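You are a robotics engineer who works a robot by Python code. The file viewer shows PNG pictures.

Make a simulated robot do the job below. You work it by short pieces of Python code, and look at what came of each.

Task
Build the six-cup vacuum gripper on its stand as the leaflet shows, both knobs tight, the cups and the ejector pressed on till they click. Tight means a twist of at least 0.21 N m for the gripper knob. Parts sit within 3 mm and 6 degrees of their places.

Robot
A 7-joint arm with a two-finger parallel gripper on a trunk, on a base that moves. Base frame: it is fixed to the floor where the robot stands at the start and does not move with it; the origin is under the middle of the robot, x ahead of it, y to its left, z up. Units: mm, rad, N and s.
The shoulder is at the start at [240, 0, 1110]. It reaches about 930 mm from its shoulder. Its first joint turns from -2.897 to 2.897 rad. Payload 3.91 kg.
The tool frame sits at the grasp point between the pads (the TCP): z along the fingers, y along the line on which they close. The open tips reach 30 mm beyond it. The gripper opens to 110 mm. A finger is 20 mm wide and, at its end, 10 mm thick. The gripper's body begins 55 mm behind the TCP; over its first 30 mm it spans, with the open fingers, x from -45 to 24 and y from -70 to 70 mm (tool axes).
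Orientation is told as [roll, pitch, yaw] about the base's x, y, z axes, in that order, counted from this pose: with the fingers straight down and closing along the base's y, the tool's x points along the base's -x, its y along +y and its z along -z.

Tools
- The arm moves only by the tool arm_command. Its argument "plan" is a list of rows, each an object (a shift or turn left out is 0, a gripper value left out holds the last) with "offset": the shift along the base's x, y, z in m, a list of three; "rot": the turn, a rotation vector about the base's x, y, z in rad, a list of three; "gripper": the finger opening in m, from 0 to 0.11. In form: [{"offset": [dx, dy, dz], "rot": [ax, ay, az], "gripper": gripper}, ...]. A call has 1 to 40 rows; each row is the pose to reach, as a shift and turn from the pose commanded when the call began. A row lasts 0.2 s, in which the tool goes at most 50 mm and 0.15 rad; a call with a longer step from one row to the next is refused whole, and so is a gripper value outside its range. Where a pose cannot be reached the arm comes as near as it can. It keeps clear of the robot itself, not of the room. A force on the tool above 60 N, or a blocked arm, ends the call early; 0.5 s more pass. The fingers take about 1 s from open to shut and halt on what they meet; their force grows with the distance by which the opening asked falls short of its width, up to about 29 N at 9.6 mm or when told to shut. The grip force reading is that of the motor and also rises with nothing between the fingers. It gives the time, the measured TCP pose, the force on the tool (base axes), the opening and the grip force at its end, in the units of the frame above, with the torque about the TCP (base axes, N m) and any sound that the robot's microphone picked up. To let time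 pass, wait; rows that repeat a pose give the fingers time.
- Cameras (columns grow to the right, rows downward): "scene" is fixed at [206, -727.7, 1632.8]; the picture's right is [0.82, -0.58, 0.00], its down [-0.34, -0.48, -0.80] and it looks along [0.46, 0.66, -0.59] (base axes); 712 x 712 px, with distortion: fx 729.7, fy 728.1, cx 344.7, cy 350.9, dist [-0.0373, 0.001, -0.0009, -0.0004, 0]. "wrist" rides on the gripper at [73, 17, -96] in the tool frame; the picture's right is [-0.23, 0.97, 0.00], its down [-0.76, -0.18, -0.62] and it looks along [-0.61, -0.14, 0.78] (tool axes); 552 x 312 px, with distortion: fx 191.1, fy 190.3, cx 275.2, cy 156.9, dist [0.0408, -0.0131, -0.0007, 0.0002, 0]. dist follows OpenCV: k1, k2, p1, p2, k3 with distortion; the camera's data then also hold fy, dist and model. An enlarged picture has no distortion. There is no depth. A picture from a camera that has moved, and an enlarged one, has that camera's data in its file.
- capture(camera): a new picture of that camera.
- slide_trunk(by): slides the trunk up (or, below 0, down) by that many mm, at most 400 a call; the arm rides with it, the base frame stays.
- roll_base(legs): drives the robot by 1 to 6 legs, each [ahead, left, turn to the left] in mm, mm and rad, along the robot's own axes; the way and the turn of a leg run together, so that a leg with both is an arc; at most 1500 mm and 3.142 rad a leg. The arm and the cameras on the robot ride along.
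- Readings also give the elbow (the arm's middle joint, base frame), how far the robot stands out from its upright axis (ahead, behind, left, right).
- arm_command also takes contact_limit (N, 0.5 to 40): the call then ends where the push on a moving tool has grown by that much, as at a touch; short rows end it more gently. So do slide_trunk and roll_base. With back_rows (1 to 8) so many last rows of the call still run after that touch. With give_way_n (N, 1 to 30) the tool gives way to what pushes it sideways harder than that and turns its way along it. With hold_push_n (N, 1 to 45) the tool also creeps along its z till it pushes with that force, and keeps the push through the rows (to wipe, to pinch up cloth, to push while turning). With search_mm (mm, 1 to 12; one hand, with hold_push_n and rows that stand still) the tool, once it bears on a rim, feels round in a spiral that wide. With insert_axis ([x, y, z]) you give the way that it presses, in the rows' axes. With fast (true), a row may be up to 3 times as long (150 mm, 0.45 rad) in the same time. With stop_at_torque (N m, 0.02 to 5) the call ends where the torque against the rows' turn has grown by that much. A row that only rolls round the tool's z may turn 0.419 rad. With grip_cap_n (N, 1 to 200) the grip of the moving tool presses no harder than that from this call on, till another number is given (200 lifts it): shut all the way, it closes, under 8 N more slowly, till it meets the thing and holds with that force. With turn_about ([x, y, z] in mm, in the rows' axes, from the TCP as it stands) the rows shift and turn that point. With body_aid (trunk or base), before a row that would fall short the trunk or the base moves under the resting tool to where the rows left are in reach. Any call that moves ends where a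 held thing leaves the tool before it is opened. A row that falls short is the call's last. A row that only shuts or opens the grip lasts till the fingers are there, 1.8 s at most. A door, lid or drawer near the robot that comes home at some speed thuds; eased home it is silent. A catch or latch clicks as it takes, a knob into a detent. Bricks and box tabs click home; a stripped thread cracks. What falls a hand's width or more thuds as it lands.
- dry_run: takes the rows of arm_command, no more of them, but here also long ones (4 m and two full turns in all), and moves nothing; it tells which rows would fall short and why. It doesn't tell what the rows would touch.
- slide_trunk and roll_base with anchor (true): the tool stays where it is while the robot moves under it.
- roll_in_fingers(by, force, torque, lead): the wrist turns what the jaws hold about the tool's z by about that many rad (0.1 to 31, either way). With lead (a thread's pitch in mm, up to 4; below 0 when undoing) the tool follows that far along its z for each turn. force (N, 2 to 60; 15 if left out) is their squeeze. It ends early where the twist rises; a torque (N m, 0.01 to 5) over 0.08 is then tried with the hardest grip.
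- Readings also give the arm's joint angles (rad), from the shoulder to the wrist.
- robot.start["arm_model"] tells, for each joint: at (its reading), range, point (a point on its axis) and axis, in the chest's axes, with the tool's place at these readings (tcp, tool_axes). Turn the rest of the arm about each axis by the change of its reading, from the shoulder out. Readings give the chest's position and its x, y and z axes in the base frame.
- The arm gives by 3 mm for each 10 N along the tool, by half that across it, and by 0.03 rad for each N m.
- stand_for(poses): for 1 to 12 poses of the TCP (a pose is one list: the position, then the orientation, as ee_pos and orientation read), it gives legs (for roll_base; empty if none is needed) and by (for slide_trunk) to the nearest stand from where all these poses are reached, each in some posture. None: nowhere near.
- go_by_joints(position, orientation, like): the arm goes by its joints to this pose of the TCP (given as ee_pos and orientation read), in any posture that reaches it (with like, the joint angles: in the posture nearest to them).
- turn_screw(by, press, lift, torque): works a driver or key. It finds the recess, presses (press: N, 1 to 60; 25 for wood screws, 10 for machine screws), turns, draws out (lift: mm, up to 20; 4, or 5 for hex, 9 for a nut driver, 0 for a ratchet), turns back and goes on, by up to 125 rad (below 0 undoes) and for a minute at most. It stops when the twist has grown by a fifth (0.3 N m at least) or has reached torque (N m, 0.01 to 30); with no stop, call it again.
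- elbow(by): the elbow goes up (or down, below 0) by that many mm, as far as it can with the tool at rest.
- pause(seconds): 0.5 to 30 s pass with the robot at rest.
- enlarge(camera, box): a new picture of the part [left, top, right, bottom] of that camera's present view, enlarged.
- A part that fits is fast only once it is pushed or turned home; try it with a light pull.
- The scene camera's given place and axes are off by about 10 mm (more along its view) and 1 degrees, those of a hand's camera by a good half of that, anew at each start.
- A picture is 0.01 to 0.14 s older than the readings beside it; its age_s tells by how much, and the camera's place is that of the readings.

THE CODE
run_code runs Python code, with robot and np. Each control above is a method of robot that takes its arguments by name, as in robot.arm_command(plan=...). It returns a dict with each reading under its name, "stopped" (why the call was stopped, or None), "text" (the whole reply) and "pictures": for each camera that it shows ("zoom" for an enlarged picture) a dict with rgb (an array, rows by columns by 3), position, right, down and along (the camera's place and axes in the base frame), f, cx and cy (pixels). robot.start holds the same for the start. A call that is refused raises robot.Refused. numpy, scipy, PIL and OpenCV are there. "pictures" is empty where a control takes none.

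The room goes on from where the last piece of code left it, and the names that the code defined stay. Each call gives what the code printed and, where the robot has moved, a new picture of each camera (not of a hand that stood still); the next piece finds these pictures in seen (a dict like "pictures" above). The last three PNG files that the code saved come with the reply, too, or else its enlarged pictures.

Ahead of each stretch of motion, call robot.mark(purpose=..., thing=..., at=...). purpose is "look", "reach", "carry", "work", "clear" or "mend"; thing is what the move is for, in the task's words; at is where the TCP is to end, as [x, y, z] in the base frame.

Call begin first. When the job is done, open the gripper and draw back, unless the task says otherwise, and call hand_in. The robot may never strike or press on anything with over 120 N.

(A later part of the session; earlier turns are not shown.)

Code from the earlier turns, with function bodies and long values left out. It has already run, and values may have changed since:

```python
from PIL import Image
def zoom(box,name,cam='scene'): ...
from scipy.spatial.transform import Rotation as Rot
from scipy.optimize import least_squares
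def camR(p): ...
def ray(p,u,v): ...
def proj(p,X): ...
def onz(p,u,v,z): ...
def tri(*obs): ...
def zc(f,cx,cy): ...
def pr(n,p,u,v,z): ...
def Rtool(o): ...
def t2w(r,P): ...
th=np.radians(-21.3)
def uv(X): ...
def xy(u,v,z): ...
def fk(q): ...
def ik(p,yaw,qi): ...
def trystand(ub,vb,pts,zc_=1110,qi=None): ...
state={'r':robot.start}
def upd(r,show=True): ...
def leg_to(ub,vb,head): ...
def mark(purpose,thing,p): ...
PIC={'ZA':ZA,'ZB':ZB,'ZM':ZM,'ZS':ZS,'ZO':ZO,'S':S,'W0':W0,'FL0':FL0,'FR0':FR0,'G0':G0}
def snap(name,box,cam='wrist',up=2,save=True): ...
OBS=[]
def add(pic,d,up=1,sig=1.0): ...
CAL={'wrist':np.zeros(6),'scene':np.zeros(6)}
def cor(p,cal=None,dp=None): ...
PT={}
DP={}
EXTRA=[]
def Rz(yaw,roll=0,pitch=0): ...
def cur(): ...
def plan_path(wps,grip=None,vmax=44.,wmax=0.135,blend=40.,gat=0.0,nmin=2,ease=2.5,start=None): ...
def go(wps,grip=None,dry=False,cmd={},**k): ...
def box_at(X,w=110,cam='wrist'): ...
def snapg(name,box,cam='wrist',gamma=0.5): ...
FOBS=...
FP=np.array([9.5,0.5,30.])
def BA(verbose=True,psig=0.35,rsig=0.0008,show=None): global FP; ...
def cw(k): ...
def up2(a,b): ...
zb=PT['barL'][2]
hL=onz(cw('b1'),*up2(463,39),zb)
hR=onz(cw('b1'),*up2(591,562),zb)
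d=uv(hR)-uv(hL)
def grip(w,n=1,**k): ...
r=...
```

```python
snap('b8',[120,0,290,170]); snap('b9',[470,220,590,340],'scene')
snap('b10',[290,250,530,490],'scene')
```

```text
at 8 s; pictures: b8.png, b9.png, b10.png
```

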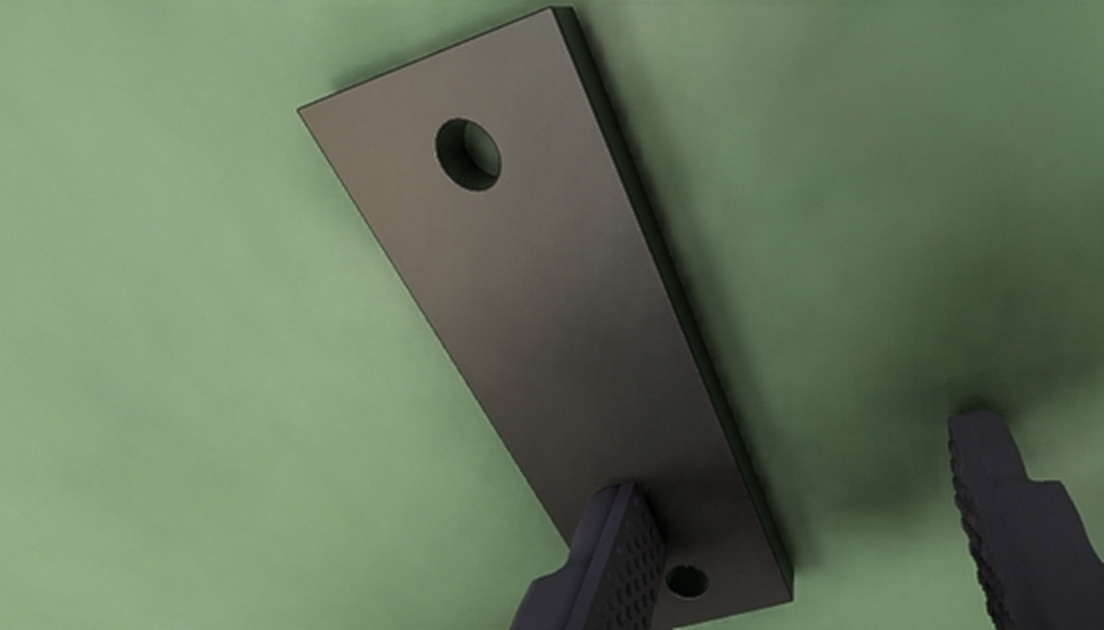

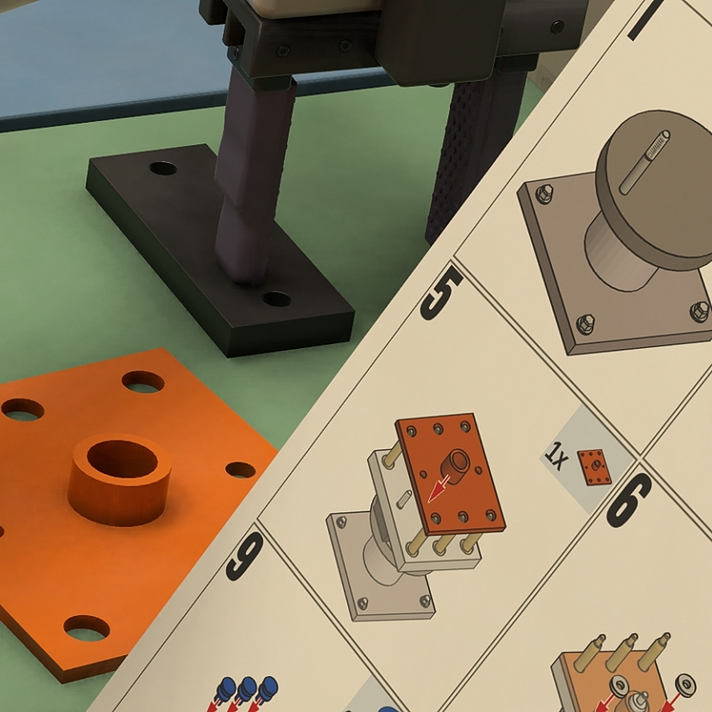

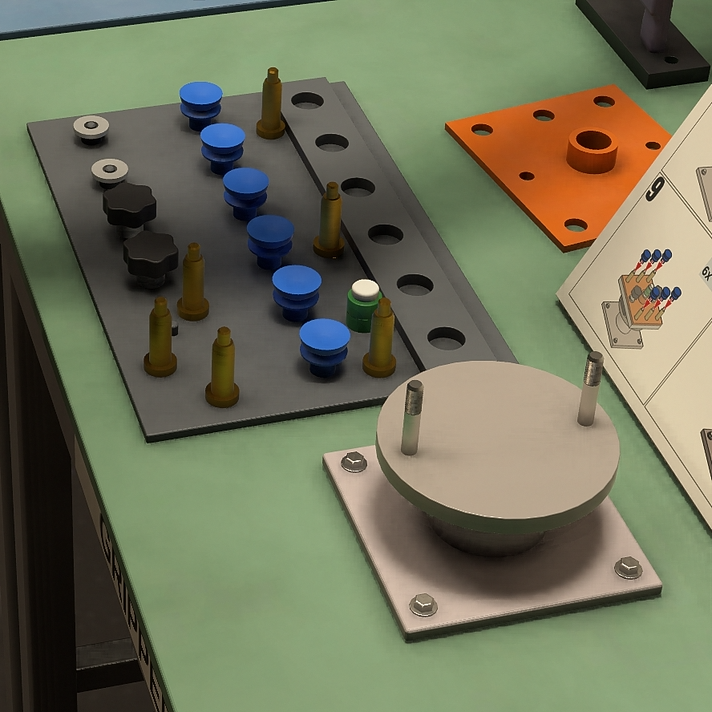

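```python
zb=911.0
for k,a,b in [('b8',up2(468,154),up2(687,581)),('b9',(163,168),(277,299))]:
    hL=onz(cw(k),*a,zb); hR=onz(cw(k),*b,zb); d=uv(hR)-uv(hL)
    print(k,uv(hL),uv(hR),np.linalg.norm(hL-hR),'centre',uv((hL+hR)/2),'yaw',np.arctan2(d[1],d[0]))
print(tri((cw('b8'),*up2(468,154)),(cw('b9'),163,168)),tri((cw('b8'),*up2(687,581)),(cw('b9'),277,299)))
```

```text
b8 [1067.62  589.18  911.  ] [1069.36  500.01  911.  ] 89.18536847162605 centre [1068.49  544.59  911.  ] yaw -1.5512224706083084
b9 [1067.11  587.41  911.  ] [1069.22  497.43  911.  ] 90.00874537194797 centre [1068.17  542.42  911.  ] yaw -1.5474067991110998
(array([1208.6 ,  160.95,  910.26]), [0.32, 0.32]) (array([1177.73,   76.51,  910.1 ]), [0.57, 0.57])
at 8 s; pictures: none, as the robot has not moved
```

```python
state['cmd']=(xy(1101.37,517.51,931.7),Rot.from_euler('xyz',[-0.001,0.004,-1.6128+th]))
HIST=[]
def apply_rows(rows,**cmd):
    p0,R0=state['cmd']; r=upd(robot.arm_command(plan=rows,**cmd)); l=rows[-1]
    if r['stopped'] is None and 'hold_push_n' not in cmd and 'give_way_n' not in cmd:
        state['cmd']=(p0+1000*np.array(l.get('offset',[0,0,0])),Rot.from_rotvec(l.get('rot',[0,0,0]))*R0)
        e=np.array(r['ee_pos'])-state['cmd'][0]; er=(Rot.from_euler('xyz',r['orientation'])*state['cmd'][1].inv()).as_rotvec()
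        print('    meas-cmd uvz',uv(e),'mrad',uv(er)*1000)
    else:
        state['cmd']=cur(); print('    (cmd reset to measured)')
    HIST.append((r['time_s'],state['cmd'],r)); return r
def go(wps,grip=None,dry=False,cmd={},hold=0,**k):
    rows=plan_path(wps,grip,start=state['cmd'],**k)
    rows+= [dict(rows[-1])]*hold
    d=robot.dry_run(plan=rows)
    if dry or 'every row is in reach' not in d['text']:
        print('DRY',len(rows),d['text']); return None
    return apply_rows(rows,**cmd)
def grip(w,n=1,**k): return apply_rows([{'gripper':w/1000}]*n,**k)
mark('mend','black spacer bar',xy(1068.3,543.7,932))
r=go([(xy(1101,517,965),Rz(-1.61)),(xy(1068.3,543.7,965),Rz(-1.549)),(xy(1068.3,543.7,950),Rz(-1.549))],vmax=22,blend=12)
snap('c1',[180,0,380,170])
```

```text
t 10.1 uvz [1068.27  545.08  949.3 ] rpy(yaw rel) [0.0030 -0.0030 -1.5452] F [-0.3 -0.3 -0.6] M [0.02 0.03 0.  ] w 63.8 gf 0.0 q [ 0.31  1.68 -1.62  1.08 -1.46  1.58 -0.83] STOP: None
    joints allow a turn about the tool's z of: [3.84, -2.094]
    meas-cmd uvz [-0.03  1.38 -0.7 ] mrad [-2.93 -3.07  3.76]
at 10 s; pictures: scene, wrist, c1.png
```

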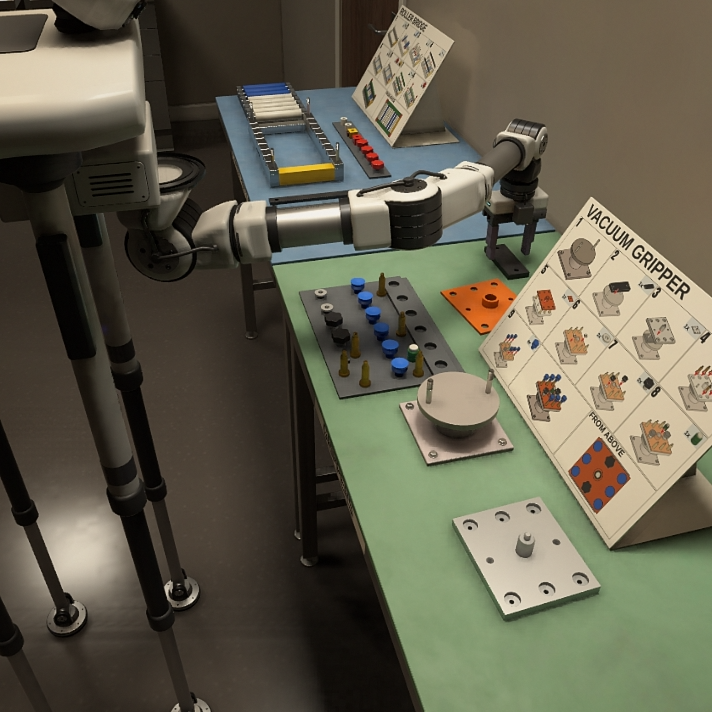

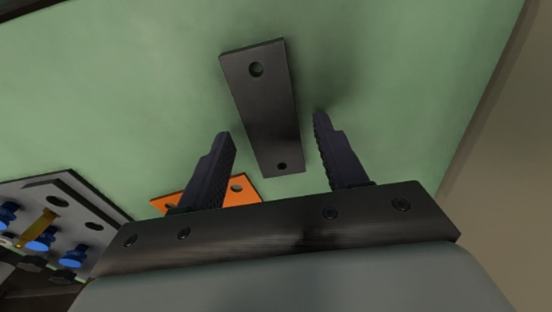

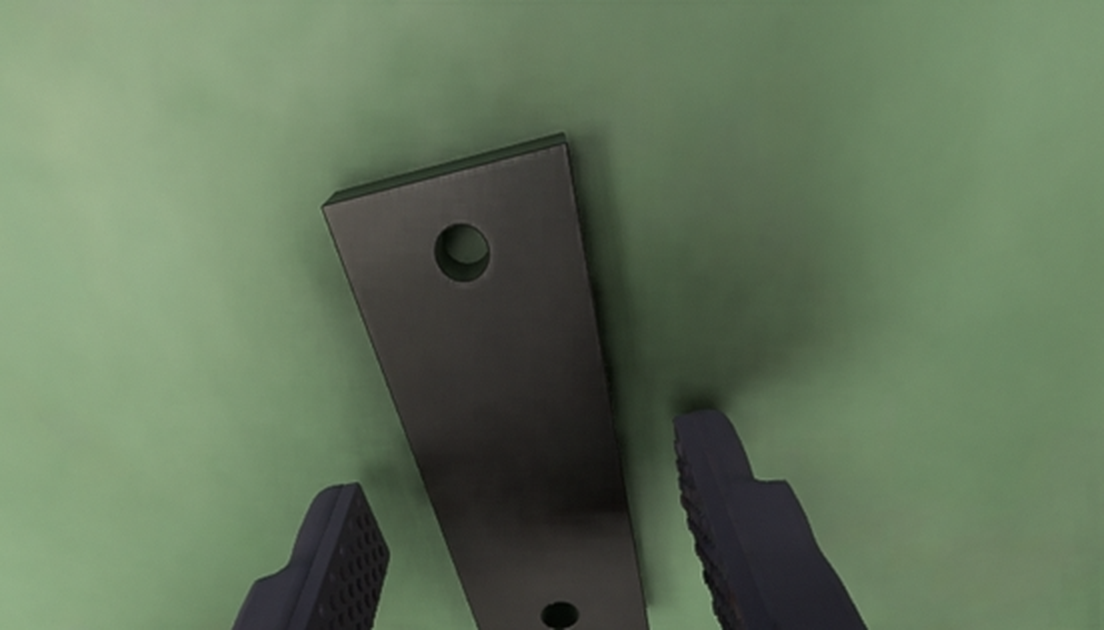

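```python
hL=onz(cw('c1'),*up2(462,252),zb); hR=onz(cw('c1'),*up2(560,615),zb); print(uv(hL),uv(hR),np.linalg.norm(hL-hR),uv((hL+hR)/2))
mark('reach','black spacer bar',xy(1068.3,543.5,932))
r=go([(xy(1068.3,543.0,932.5),Rz(-1.551))],vmax=10,cmd=dict(contact_limit=6))
if r['stopped'] is None: r=grip(0)
snap('c2',[200,30,340,110]); snap('c3',[220,125,340,195])
```

```text
[1066.3   590.07  911.  ] [1068.09  500.8   911.  ] 89.28954355789845 [1067.19  545.43  911.  ]
t 11.5 uvz [1068.82  542.29  931.7 ] rpy(yaw rel) [0.0040 -0.0020 -1.5432] F [0.2 0.4 0.8] M [0.02 0.   0.01] w 63.8 gf 0.0 q [ 0.32  1.66 -1.64  1.08 -1.47  1.55 -0.83] STOP: None
    joints allow a turn about the tool's z of: [3.84, -2.094]
    meas-cmd uvz [ 0.52 -0.71 -0.8 ] mrad [-1.9  -4.05  7.76]
t 12.8 uvz [1068.82  542.29  931.7 ] rpy(yaw rel) [0.0040 -0.0020 -1.5432] F [0.3 0.4 0.4] M [0.01 0.   0.01] w 43.5 gf 28.7 q [ 0.32  1.66 -1.64  1.09 -1.47  1.55 -0.83] STOP: None
    mean force: [0.08, 0.09, -0.11] | joints allow a turn about the tool's z of: [3.84, -2.094]
    meas-cmd uvz [ 0.52 -0.71 -0.8 ] mrad [-1.9  -4.05  7.76]
at 13 s; pictures: scene, wrist, c2.png, c3.png
```

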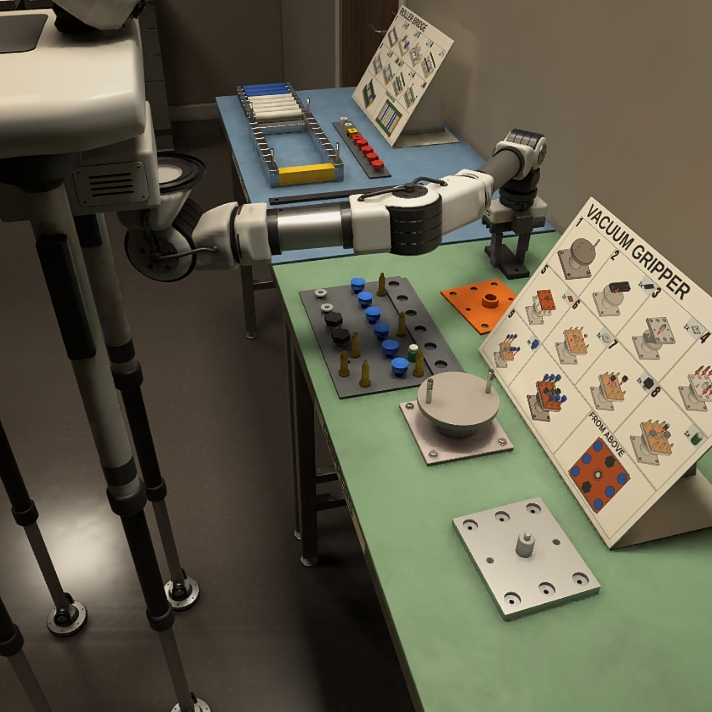

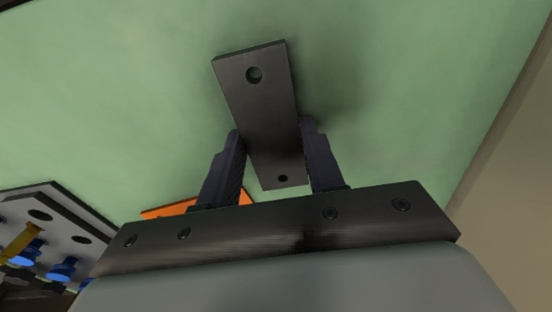

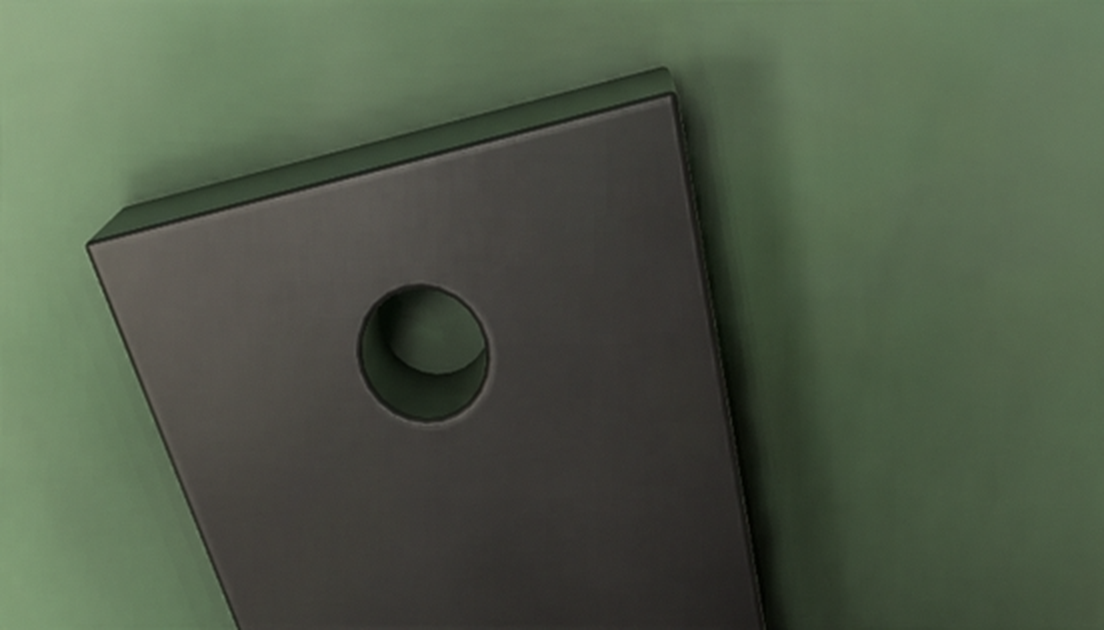

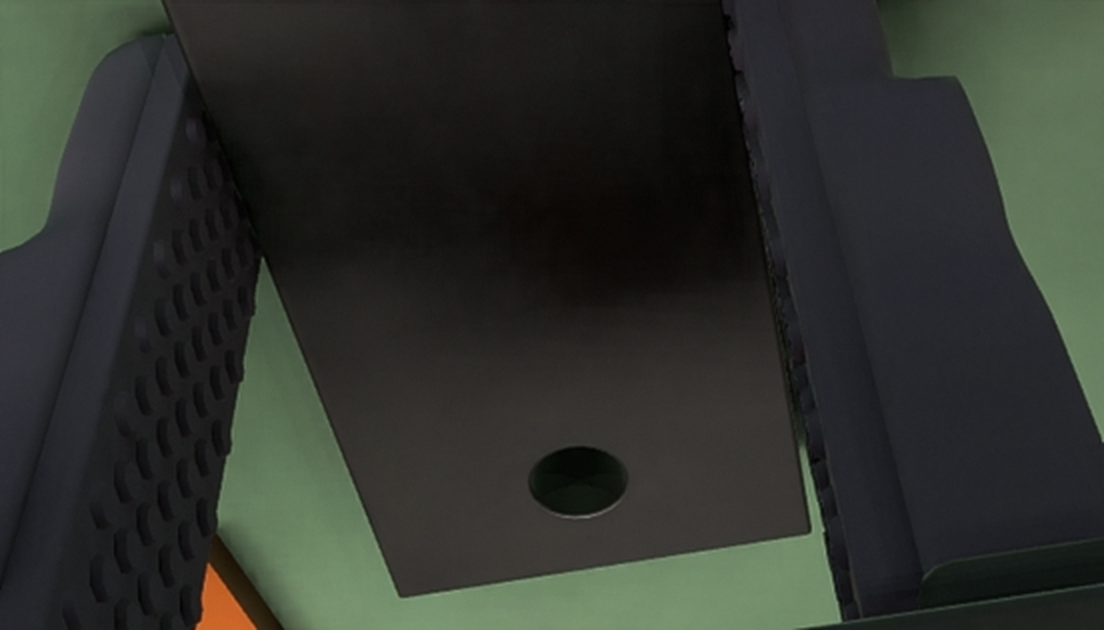

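```python
def mount_stats():
    seen_=set(); P=[];Rs=[]
    for k,p in PIC.items():
        if p['cam']!='wrist': continue
        key=tuple(p['position'])
        if key in seen_: continue
        seen_.add(key); Rt=Rtool(p['rd']['orientation'])
        P.append((np.array(p['position'])-p['rd']['ee_pos'])@Rt); Rs.append(Rot.from_matrix(camR(p)@Rt))
    Rm=Rot.concatenate(Rs).mean(); P=np.array(P)
    return P.mean(0),Rm.as_matrix(),P.std(0),np.std([(r*Rm.inv()).as_rotvec() for r in Rs],axis=0),len(P)
MP,MR,a,b,n=mount_stats(); print(MP,np.round(MR,4).tolist(),a,b*1000,n)
az=np.radians(13.1); tl=np.radians(38.55)
MR0=np.array([[-np.sin(az),np.cos(az),0],[-np.cos(tl)*np.cos(az),-np.cos(tl)*np.sin(az),-np.sin(tl)],[-np.sin(tl)*np.cos(az),-np.sin(tl)*np.sin(az),np.cos(tl)]])
print(np.round(MR0,4).tolist())
```

```text
[ 72.83  16.37 -95.66] [[-0.2275, 0.9738, -0.0004], [-0.7609, -0.178, -0.624], [-0.6078, -0.1416, 0.7814]] [0.57 0.55 0.34] [1.38 1.53 1.21] 6
[[-0.2267, 0.974, 0.0], [-0.7617, -0.1773, -0.6232], [-0.607, -0.1412, 0.7821]]
at 13 s; pictures: none, as the robot has not moved
```

```python
MP=np.array([72.8,16.7,-95.8]); MR=Rot.concatenate([Rot.from_matrix(MR),Rot.from_matrix(MR0)]).mean().as_matrix()
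FLIP=np.diag([-1.,1,-1])
def fuse(p):
    if p['cam']!='wrist' or 'raw' in p: return p
    rd=p['rd']; p['raw']={k:p[k] for k in ('position','right','down','along')}; p['rawrd']=rd
    R1=Rot.from_matrix(Rtool(rd['orientation'])); R2=Rot.from_matrix(camR(p).T@MR)
    Rt=Rot.concatenate([R1,R2]).mean().as_matrix()
    P2=np.array(p['position'])-R2.as_matrix()@MP
    tp=(np.array(rd['ee_pos'])+P2)/2
    C=MR@Rt.T; p.update(position=tp+Rt@MP,right=C[0],down=C[1],along=C[2])
    p['rd']=dict(time_s=rd['time_s'],ee_pos=tp,orientation=Rot.from_matrix(Rt@FLIP).as_euler('xyz'),grip_width=rd['grip_width']); return p
for k,p in PIC.items(): fuse(p)
_snap=snap
def snap(name,box,cam='wrist',up=2,save=True): return fuse(_snap(name,box,cam,up,save))
def toolcam(k):
    p=dict(PIC[k]); p.update(position=MP,right=MR[0],down=MR[1],along=MR[2]); return cor(p)
for k in ('b1','b8','c1','c2'):
    rd=PIC[k]['rd']; rr=PIC[k]['rawrd']; print(k,uv(rd['ee_pos']),(rd['orientation']-[0,0,th])*1000,uv(rr['ee_pos']))
add('b8',dict(bar2L=(468,154),bar2R=(687,581)),2); add('b9',dict(bar2L=(163,168),bar2R=(277,299),oL2=(22,409),oL3=(143,381),ohF=(240,469),oR1=(87,628)))
add('c1',dict(bar2L=(462,252),bar2R=(560,615)),2)
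def bartop(X,cal): return [(X['bar2L'][2]-911.3)/0.5,(X['bar2R'][2]-911.3)/0.5,(np.linalg.norm(X['bar2L']-X['bar2R'])-90)/0.1,(np.linalg.norm(X['studN']-X['studF'])-90)/0.1]
EXTRA=[bartop]
BA(psig=0.35,rsig=0.0011,show=['bar2L','bar2R','studN','studF','oL1','mhN','mhF','trFL'])
def held_pair(o1,o2,L=90.):
    f=lambda z: np.linalg.norm(onz(toolcam(o1[0]),*up2(*o1[1:]),z)-onz(toolcam(o2[0]),*up2(*o2[1:]),z))-L
    from scipy.optimize import brentq
    z=brentq(f,-40,120); return onz(toolcam(o1[0]),*up2(*o1[1:]),z),onz(toolcam(o2[0]),*up2(*o2[1:]),z)
print(held_pair(('c2',424,352),('c3',578,482)))
```

```text
b1 [1105.    514.07 1014.82] [    1.49    -3.16 -1597.2 ] [1104.93  514.09 1014.8 ]
b8 [1100.7   516.75  941.25] [   -0.99     4.2  -1614.15] [1100.56  516.78  941.4 ]
c1 [1067.88  544.72  949.22] [    3.23    -3.57 -1546.47] [1068.27  545.08  949.3 ]
c2 [1068.15  542.79  931.58] [    3.18    -3.01 -1543.84] [1068.82  542.29  931.7 ]
cost 27.7 wrist [ 1.64 -1.15 -7.17] [-0.14  0.45 -0.14] sd [0.28 0.36 0.78] [0.08 0.08 0.12] FP [ 9.58  0.92 29.71]
scene [5.48 1.88 0.1 ] [-0.68 -0.31 -0.79] sd [3.05 4.21 2.42]
FL0 rms 1.29 [('mFL', [0.5, 3.4])]
fFL0(1, -1) [ 0.35 -0.57]
fFL0(-1, -1) [0.31 0.89]
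fFR0(1, 1) [-1.16  1.87]
fb4(1, -1) [-0.11 -0.34]
fb4(-1, -1) [-0.24 -0.88]
fb5(1, 1) [ 0.91 -0.84]
bar2L [1067.05  589.9   911.15] [0.42 0.49 0.41]
bar2R [1069.12  499.91  911.15] [0.45 0.47 0.4 ]
mhF [ 848.94 -115.03  911.33] [1.02 1.27 1.61]
mhN [ 759.33 -121.49  910.91] [1.16 1.35 1.98]
oL1 [923.82 456.81 904.2 ] [0.51 0.48 0.66]
studF [847.34 119.3  999.07] [0.76 0.99 1.3 ]
studN [757.36 117.56 999.22] [0.73 1.04 1.33]
trFL [647.1  526.97 903.81] [0.72 0.68 1.04]
0.0 [0.1  0.2  0.07] [ 0.73 -0.62  0.8 ]
3.5 [-0.15 -0.22  0.07] [-1.04  0.56 -0.17]
7.0 [-0.24  0.55 -0.03] [ 0.37 -0.35 -0.37]
8.4 [ 0.11  0.06 -0.04] [ 0.03 -0.05  0.02]
10.1 [ 0.16 -0.63  0.08] [-0.17 -0.06 -0.02]
(array([47.38,  0.1 , 20.04]), array([-42.62,  -0.13,  20.04]))
at 13 s; pictures: none, as the robot has not moved
```

```python
def chest(r): 
    A=np.array(r['chest axes']).T; U,_,Vt=np.linalg.svd(A); return np.array(r['chest position']),Rot.from_matrix(U@Vt)
def roll(ub,vb,head=th):
    c0,R0=chest(state['r']); r=upd(robot.roll_base(legs=[leg_to(ub,vb,head)])); c1,R1=chest(r); Q=R1*R0.inv()
    p,R=state['cmd']; state['cmd']=(c1+Q.apply(p-c0),Q*R)
    print('    base',uv([*r['robot x, y, heading'][:2],0]),r['robot x, y, heading'][2]-th,'meas-cmd',uv(np.array(r['ee_pos'])-state['cmd'][0]),'elbow',uv(r['elbow'])); return r
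mark('carry','black spacer bar',xy(804.7,118.5,1000))
r=go([(xy(1068.3,543,1010),Rz(-1.551)),(xy(844,378,1065),Rz(0.019))],blend=45)
if r and r['stopped'] is None: r=roll(150,140)
```

```text
t 16.5 uvz [ 843.1   379.05 1066.9 ] rpy(yaw rel) [0.0020 -0.0030 0.0188] F [-0.6  0.1 -1.9] M [ 0.05 -0.04 -0.01] w 43.5 gf 29.0 q [ 1.1   1.8  -1.27  2.02 -1.23  1.73 -2.18] STOP: None
    joints allow a turn about the tool's z of: [5.236, -0.873]
    meas-cmd uvz [-0.9   1.05  1.9 ] mrad [ 2.06 -2.96 -0.24]
t 18.9 uvz [ 802.58  122.62 1065.8 ] rpy(yaw rel) [0.0040 -0.0050 0.0188] F [-0.7  0.  -1.5] M [ 0.01 -0.04  0.02] w 43.5 gf 28.8 q [ 1.1   1.8  -1.27  2.02 -1.23  1.73 -2.18] STOP: None
    base [145.97 143.42   0.  ] 0.005755130674792219 meas-cmd [ 0.89 -0.01 -0.32] elbow [ 576.3  -153.98 1201.1 ]
at 19 s; pictures: scene, wrist
```

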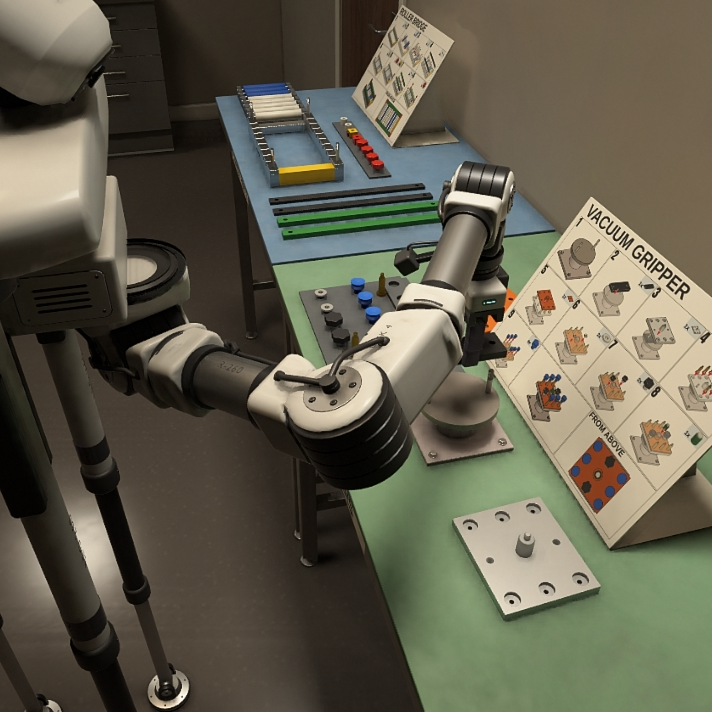

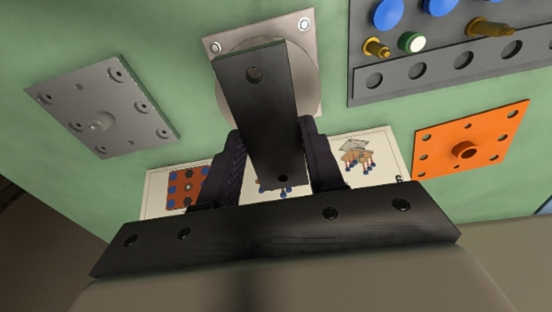

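```python
snap('d1',[190,0,330,80]); snap('d2',[20,50,190,165]); snap('d3',[340,0,520,110])
```

```text
at 19 s; pictures: d1.png, d2.png, d3.png
```

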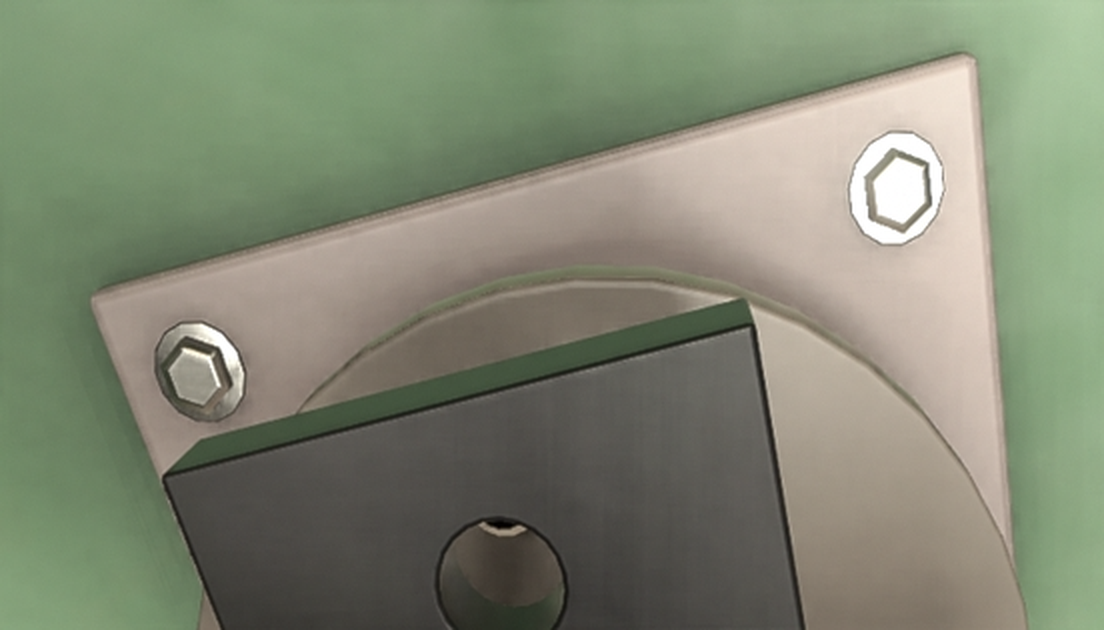

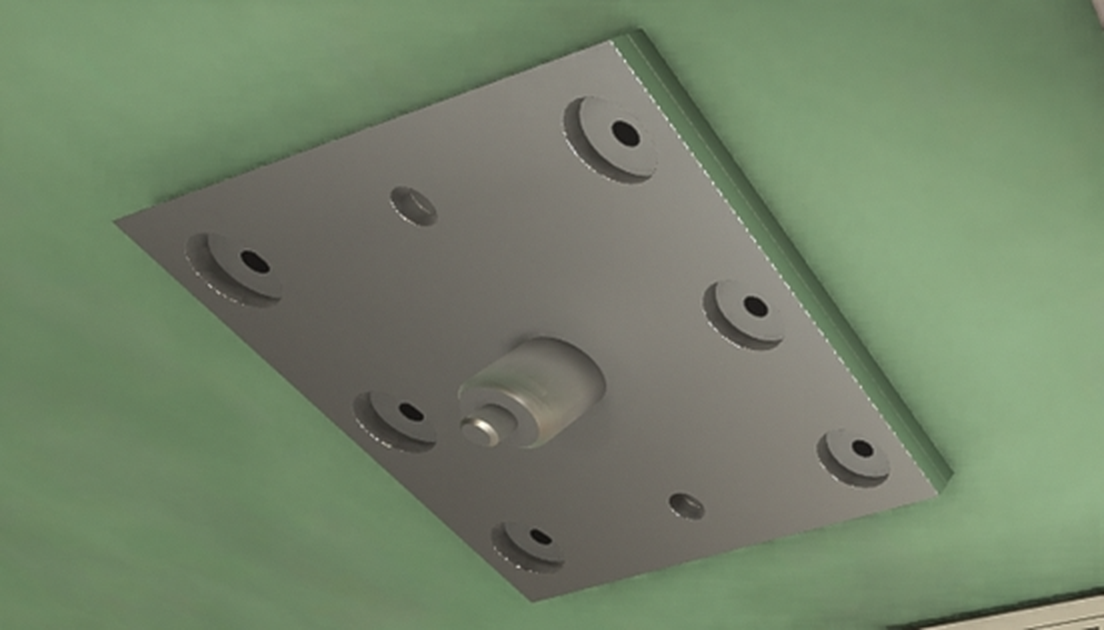

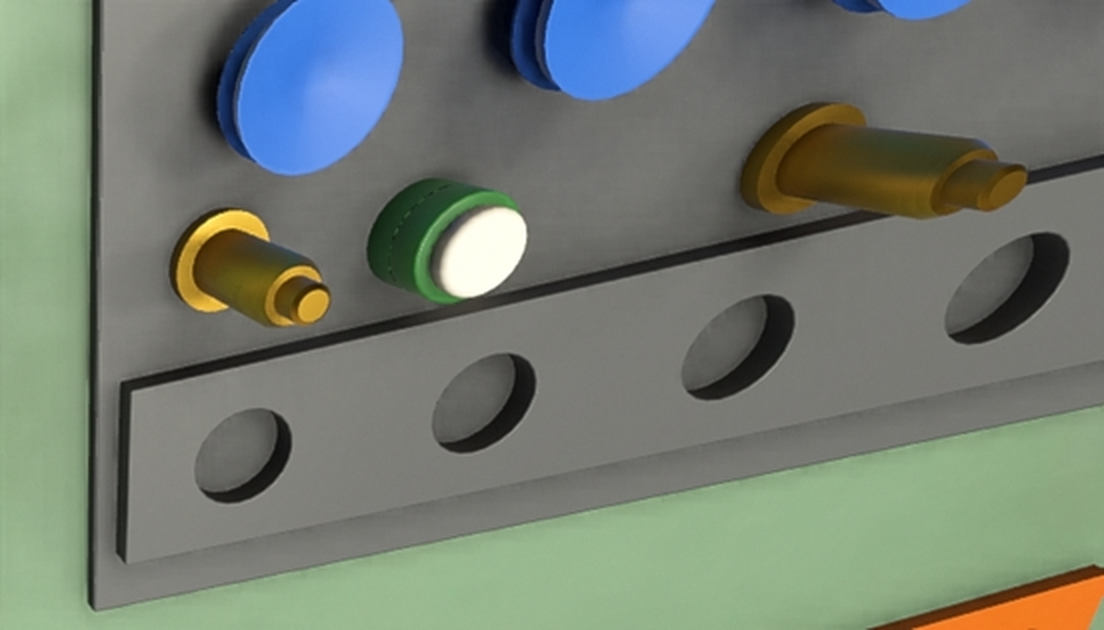

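```python
snap('d4',[400,90,545,190]); snap('d5',[405,310,525,430],'scene'); snap('d6',[220,125,340,195])
```

```text
at 19 s; pictures: d4.png, d5.png, d6.png
```

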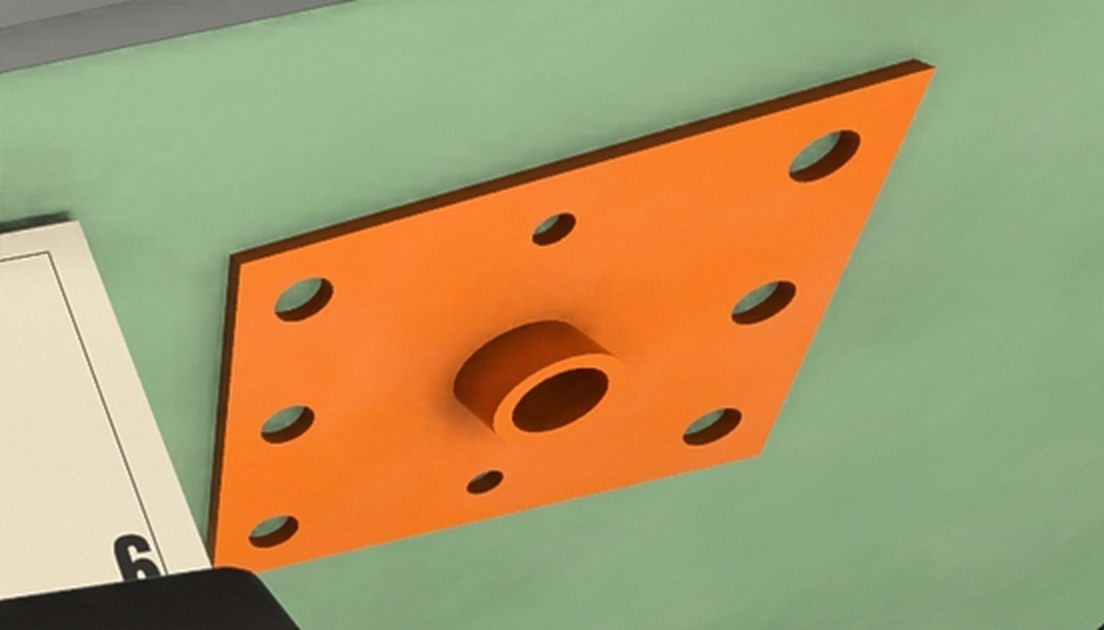

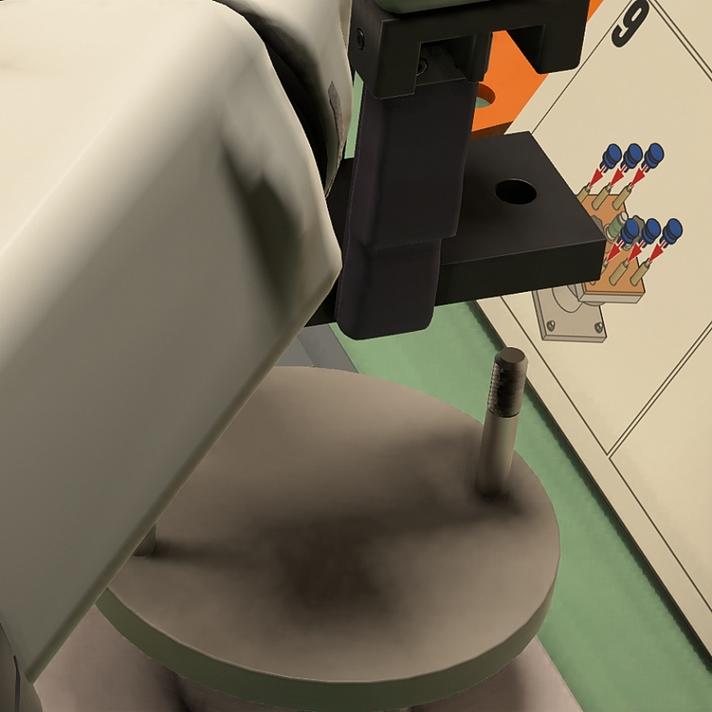

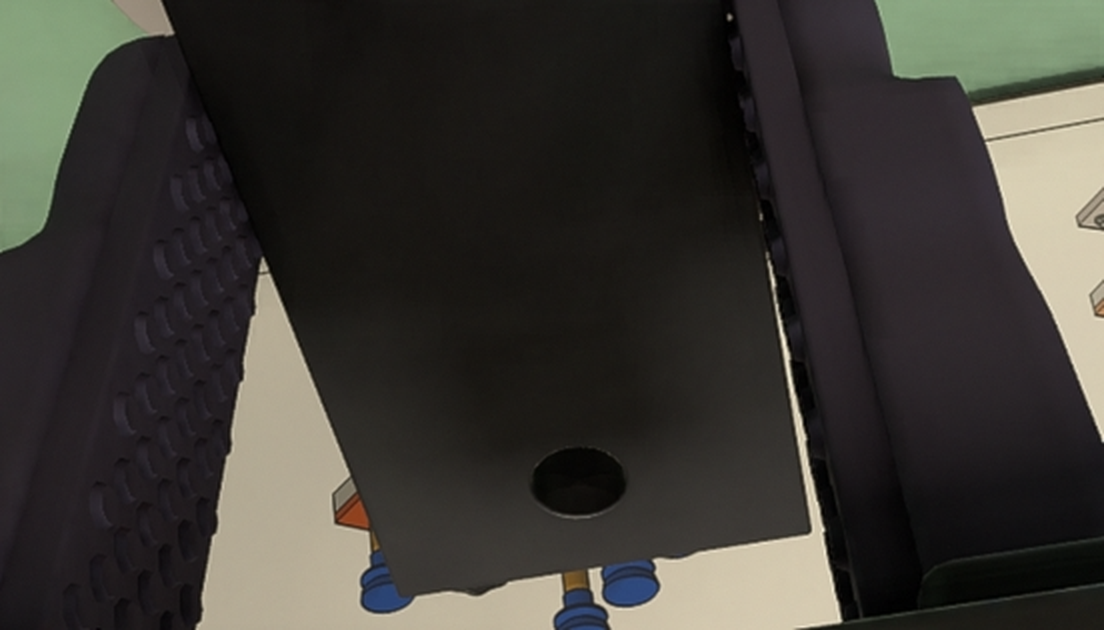

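```python
add('d1',dict(boltFR=(193,375),boltFL=(899,194)),2)
add('a2',dict(boltFR=(264,185),boltFL=(548,120),boltBL=(761,362)),2)
add('ZS',dict(boltFL=(85,294),boltFR=(217,567),boltBR=(613,495)))
OBS[:]=[o for o in OBS if o[1] not in ('bFL','bFR') and not (o[0]=='FL0' and o[1] in('mFL','mBL'))]
add('d2',dict(mhN=(413,206),mhF=(686,506),mFR=(113,221),mFL=(612,42),mBL=(939,493),mBR=(532,602),mL1=(626,133),mL2=(756,306),mL3=(862,448),mR1=(255,261),mR2=(411,411),mR3=(541,537),mtip=(478,434)),2)
add('ZM',dict(mL1=(109.5,233),mL2=(250,197),mL3=(386.5,161),mR1=(296,563),mR2=(448,518),mR3=(596,475),mtip=(365,262)))
add('d3',dict(s6=(312,304),s2=(1008,185),ej=(483,251),rk6=(243,455)),2,1.5)
add('d4',dict(oFR=(240,265),oFL=(935,68),oR1=(304,299),oR2=(287,424),oR3=(273,531),oL1=(824,156),oL2=(763,302),oL3=(712,426),ohN=(553,229),ohF=(485,482),oc=(560,399)),2)
add('d5',dict(studF=(512,356)))
BA(psig=0.35,rsig=0.0011)
```

```text
cost 30.0 wrist [ 1.55 -1.14 -7.78] [-0.14  0.49 -0.16] sd [0.22 0.32 0.68] [0.07 0.05 0.07] FP [ 9.65  1.07 29.76]
scene [ 5.76  0.95 -0.69] [-0.71 -0.32 -0.79] sd [1.83 2.17 1.83]
fFL0(1, -1) [ 0.51 -0.65]
fFL0(-1, -1) [0.5  0.98]
fFR0(1, 1) [-1.52  2.11]
fb4(1, -1) [-0.33 -0.3 ]
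fb4(-1, -1) [-0.41 -0.52]
fb5(1, 1) [ 0.94 -0.56]
bar2L [1067.04  590.14  911.2 ] [0.42 0.45 0.4 ]
bar2R [1069.2   500.15  911.26] [0.43 0.44 0.38]
barA [1081.27  574.72  911.55] [0.4  0.5  0.72]
barB [1124.85  573.27  911.3 ] [0.4  0.5  0.78]
barL [1102.38  561.5   911.53] [0.38 0.47 0.62]
boltFL [750.04 169.6  911.86] [0.46 0.42 0.83]
boltFR [751.19  65.64 912.3 ] [0.49 0.48 0.84]
c1 [751.98 499.19 928.94] [0.6  0.62 0.8 ]
c2 [752.98 449.28 929.09] [0.53 0.5  0.7 ]
c3 [754.12 399.31 929.3 ] [0.51 0.47 0.71]
c4 [754.98 349.4  929.11] [0.5  0.47 0.72]
c5 [756.2  299.41 929.24] [0.49 0.46 0.74]
c6 [757.18 249.52 928.85] [0.47 0.45 0.75]
ej [790.35 283.72 929.4 ] [0.5  0.45 0.75]
mBL [860.92 -41.83 910.95] [0.65 0.62 0.96]
mBR [ 871.35 -185.19  911.07] [0.7  0.76 1.  ]
mFL [737.69 -50.87 910.8 ] [0.59 0.64 0.9 ]
mFR [ 748.11 -194.49  911.1 ] [0.68 0.79 0.95]
mL1 [755.9  -65.56 905.23] [0.61 0.65 0.91]
mL2 [800.38 -62.31 905.19] [0.61 0.64 0.93]
mL3 [844.6  -58.98 905.49] [0.64 0.63 0.95]
mR1 [ 764.12 -177.43  905.34] [0.67 0.76 0.95]
mR2 [ 808.53 -173.98  905.48] [0.67 0.75 0.96]
mR3 [ 852.94 -170.66  905.49] [0.69 0.74 0.98]
mhF [ 849.24 -114.97  911.48] [0.6  0.68 0.92]
mhN [ 759.45 -121.56  911.22] [0.63 0.7  0.92]
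mtip [ 804.39 -117.97  942.78] [0.62 0.71 0.92]
oBL [1026.39  489.92  904.13] [0.4  0.41 0.53]
oBR [1049.73  348.56  904.96] [0.55 0.69 0.83]
oFL [903.99 470.31 903.96] [0.58 0.52 0.67]
oFR [927.4  328.33 903.81] [0.57 0.45 0.71]
oL1 [923.8  457.02 904.4 ] [0.45 0.4  0.54]
oL2 [967.56 464.34 904.47] [0.4  0.38 0.51]
oL3 [1011.51  471.53  904.64] [0.63 0.53 0.66]
oR1 [941.92 346.53 904.32] [0.55 0.45 0.67]
oR2 [985.81 353.72 904.46] [0.48 0.44 0.64]
oR3 [1029.66  360.79  904.4 ] [0.47 0.46 0.65]
oc [976.67 409.17 919.37] [0.6  0.48 0.68]
ohF [1021.12  416.33  904.57] [0.41 0.39 0.53]
ohN [932.13 401.62 904.41] [0.58 0.48 0.68]
rk1 [821.95 500.61 913.15] [0.63 0.63 0.76]
rk2 [822.94 450.78 913.13] [0.52 0.48 0.65]
rk6 [827.06 250.47 913.05] [0.53 0.47 0.78]
s1 [792.7 481.7 950.6] [0.52 0.47 0.66]
s2 [792.   354.96 949.88] [1.81 2.04 2.2 ]
s3 [701.18 313.94 950.52] [0.51 0.54 0.79]
s4 [672.32 269.94 950.77] [0.51 0.55 0.81]
s6 [786.79 243.17 950.78] [0.49 0.45 0.78]
studF [847.52 119.29 999.5 ] [0.49 0.54 0.81]
studN [757.52 117.65 999.55] [0.47 0.57 0.84]
trFL [646.9  526.96 904.09] [0.63 0.59 0.9 ]
trFR [652.75 217.96 903.97] [0.7  0.72 1.05]
w1 [682.   497.71 915.79] [0.6  0.57 0.83]
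w2 [682.83 447.66 915.86] [0.55 0.5  0.75]
0.0 [0.07 0.13 0.07] [ 0.66 -0.58  0.24]
3.5 [-0.15 -0.32 -0.  ] [-1.42  0.82  0.07]
7.0 [-0.15  0.58 -0.06] [ 0.51 -0.27 -0.49]
8.4 [ 0.14  0.01 -0.1 ] [ 0.01 -0.08 -0.  ]
10.1 [ 0.16 -0.62  0.06] [-0.15 -0.07 -0.02]
18.9 [-0.07  0.18  0.11] [ 0.41 -0.38  0.43]
at 19 s; pictures: none, as the robot has not moved
```

```python
o,d=ray(cw('ZS'),189,284); sN=PT['studN']; t=np.linalg.lstsq(d[:2,None],(sN-o)[:2],rcond=None)[0][0]; print('stand top',uv(o+t*d))
hp=held_pair(('c2',424,352),('c3',578,482)); print(hp)
SC=uv((PT['studN']+PT['studF'])/2); dd=uv(PT['studF'])-uv(PT['studN']); SY=np.arctan2(dd[1],dd[0]); print(SC,SY)
def tcp_for(Pw,Pt,R): return np.array(Pw)-R.as_matrix()@FLIP@np.array(Pt)
hc=(hp[0]+hp[1])/2
tg=tcp_for(xy(SC[0],SC[1],999.5+5+12),hc,Rz(SY)); print(uv(tg))
mark('carry','black spacer bar',tg-[0,0,45])
r=go([(tg,Rz(SY))],vmax=14)
snap('e1',[190,0,330,100]); snap('e2',[405,330,525,450],'scene')
```

```text
stand top [757.72 117.57 958.31]
(array([47.74,  0.16, 19.56]), array([-42.26,   0.  ,  19.56]))
[802.52 118.47 999.53] 0.018234994266587375
[ 805.27  118.44 1036.06]
t 20.3 uvz [ 806.09  119.69 1034.1 ] rpy(yaw rel) [0.0020 -0.0050 0.0188] F [-0.7 -0.1 -0.3] M [0.02 0.01 0.01] w 43.5 gf 28.5 q [ 1.11  1.76 -1.33  2.04 -1.29  1.69 -2.18] STOP: None
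    joints allow a turn about the tool's z of: [5.236, -0.873]
    meas-cmd uvz [ 0.82  1.25 -1.96] mrad [ 2.09 -4.96  0.53]
at 20 s; pictures: scene, wrist, e1.png, e2.png
```

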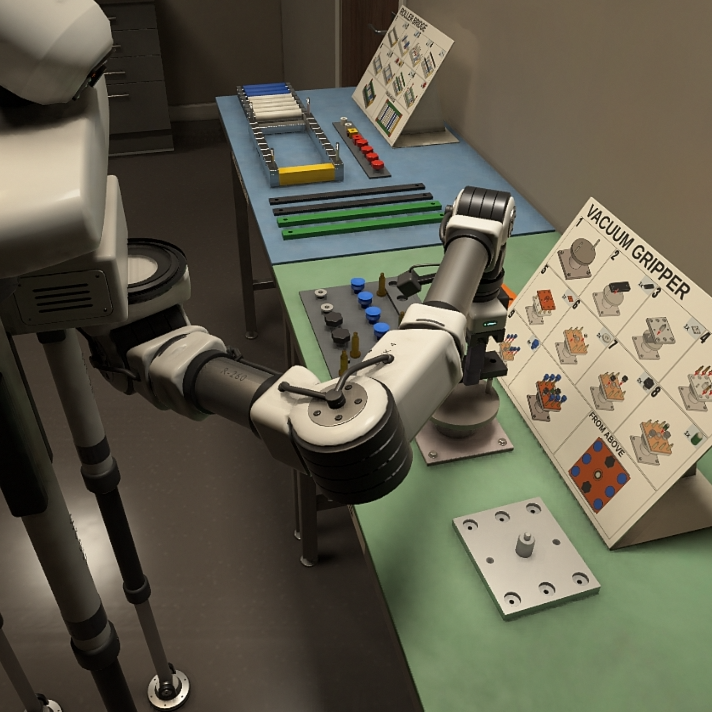

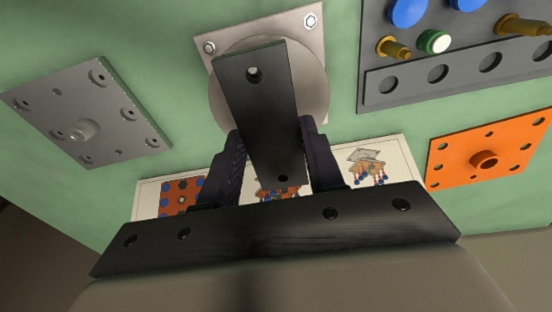

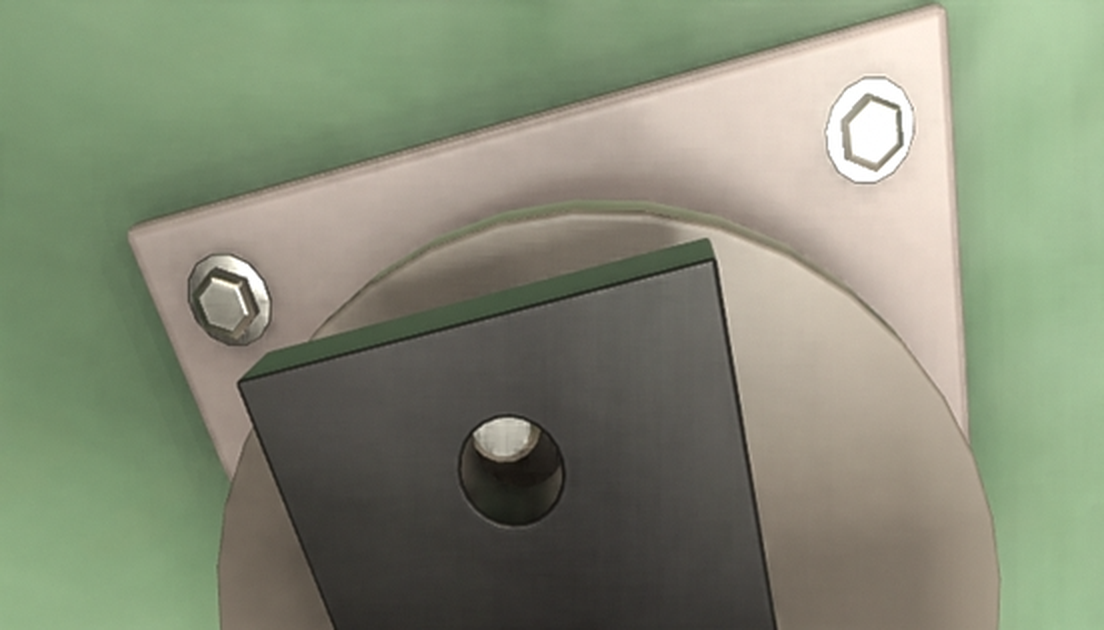

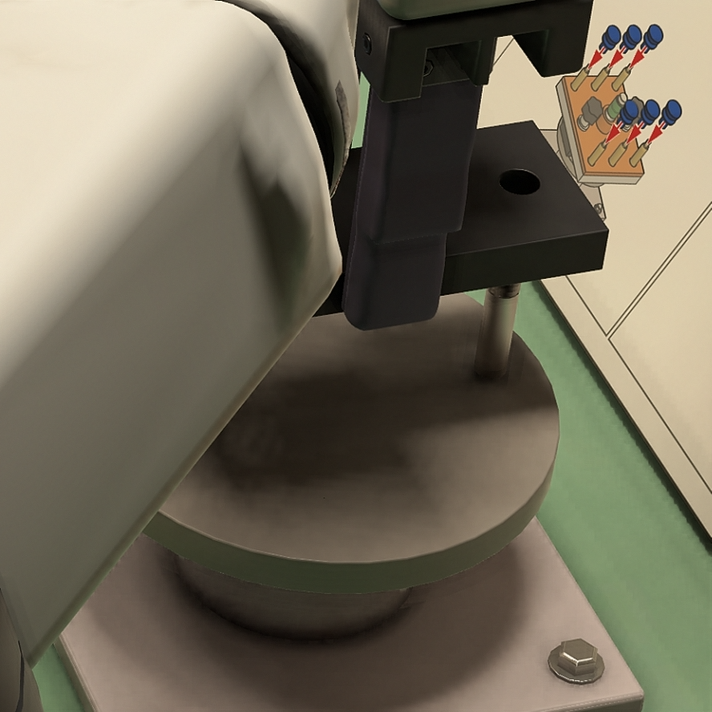

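```python
add('e1',dict(boltFR=(223,304),boltFL=(872,132)),2)
def locate(keys,psig=0.35,rsig=0.0011,ptsig=0.25):
    rd=PIC[keys[0]]['rd']; ob=[o for o in OBS if o[0] in keys and o[1] in PT]
    def f(x):
        out=[x[:3]/psig,x[3:]/rsig]
        for k,n,a,b,s in ob:
            c=cor(k,None,x); dist=np.linalg.norm(PT[n]-c['position']); sg=np.hypot(s*0.6,ptsig*c['f']/dist)
            out.append((proj(c,PT[n])[0]-[a,b])/sg)
        return np.concatenate(out)
    s=least_squares(f,np.zeros(6),x_scale=[1,1,1,.003,.003,.003]); DP[rd['time_s']]=s.x
    p=rd['ee_pos']+s.x[:3]; R=Rot.from_rotvec(s.x[3:])*Rot.from_euler('xyz',rd['orientation'])
    print('located',uv(p),'mrad',(R.as_euler('xyz')-[0,0,th])*1000,'d',s.x[:3],'cost %.1f'%s.cost); return p,R
p,R=locate(['e1'])
for h_ in hp: print('hole bottom',uv(p+R.as_matrix()@FLIP@(h_+[0,0,12])))
print('stud in tool',onz(toolcam('e1'),*up2(503,432),p[2]-999.5), 'hole',onz(toolcam('e1'),*up2(512,470),19.56))
```

```text
located [ 806.06  120.4  1034.65] mrad [ 2.26 -5.13 18.18] d [ 0.56 -0.47  0.09] cost 3.8
hole bottom [ 758.48  119.78 1002.85]
hole bottom [ 848.47  121.25 1003.31]
stud in tool [47.52 -2.14 35.15] hole [47.62  0.19 19.56]
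at 20 s; pictures: none, as the robot has not moved
```

```python
def rel(du,dv,dz): return state['cmd'][0]+xy(du,dv,dz)
r=go([(rel(-0.7,-2.2,-1),None),(rel(-0.7,-2.2,-47),None)],vmax=5,blend=0.5,ease=1.5,cmd=dict(contact_limit=6))
snap('e3',[190,0,330,100]); snap('e4',[405,330,525,450],'scene')
```

```text
t 23.3 uvz [804.69 117.75 992.3 ] rpy(yaw rel) [0.0040 -0.0050 0.0188] F [0.  0.2 0.6] M [ 0.01 -0.01 -0.03] w 43.5 gf 29.2 q [ 1.12  1.71 -1.41  2.08 -1.37  1.64 -2.18] STOP: stopped in row 12: the force on the tool changed by as much as was asked; the commanded pose now lies on the row's line, as far along as the tool got
    joints allow a turn about the tool's z of: [5.236, -0.873] | stopped in row 12: the force on the tool changed by as much as was asked; the commanded pose now lies on the row's line, as far along as the tool got
    (cmd reset to measured)
at 23 s; pictures: scene, wrist, e3.png, e4.png
```

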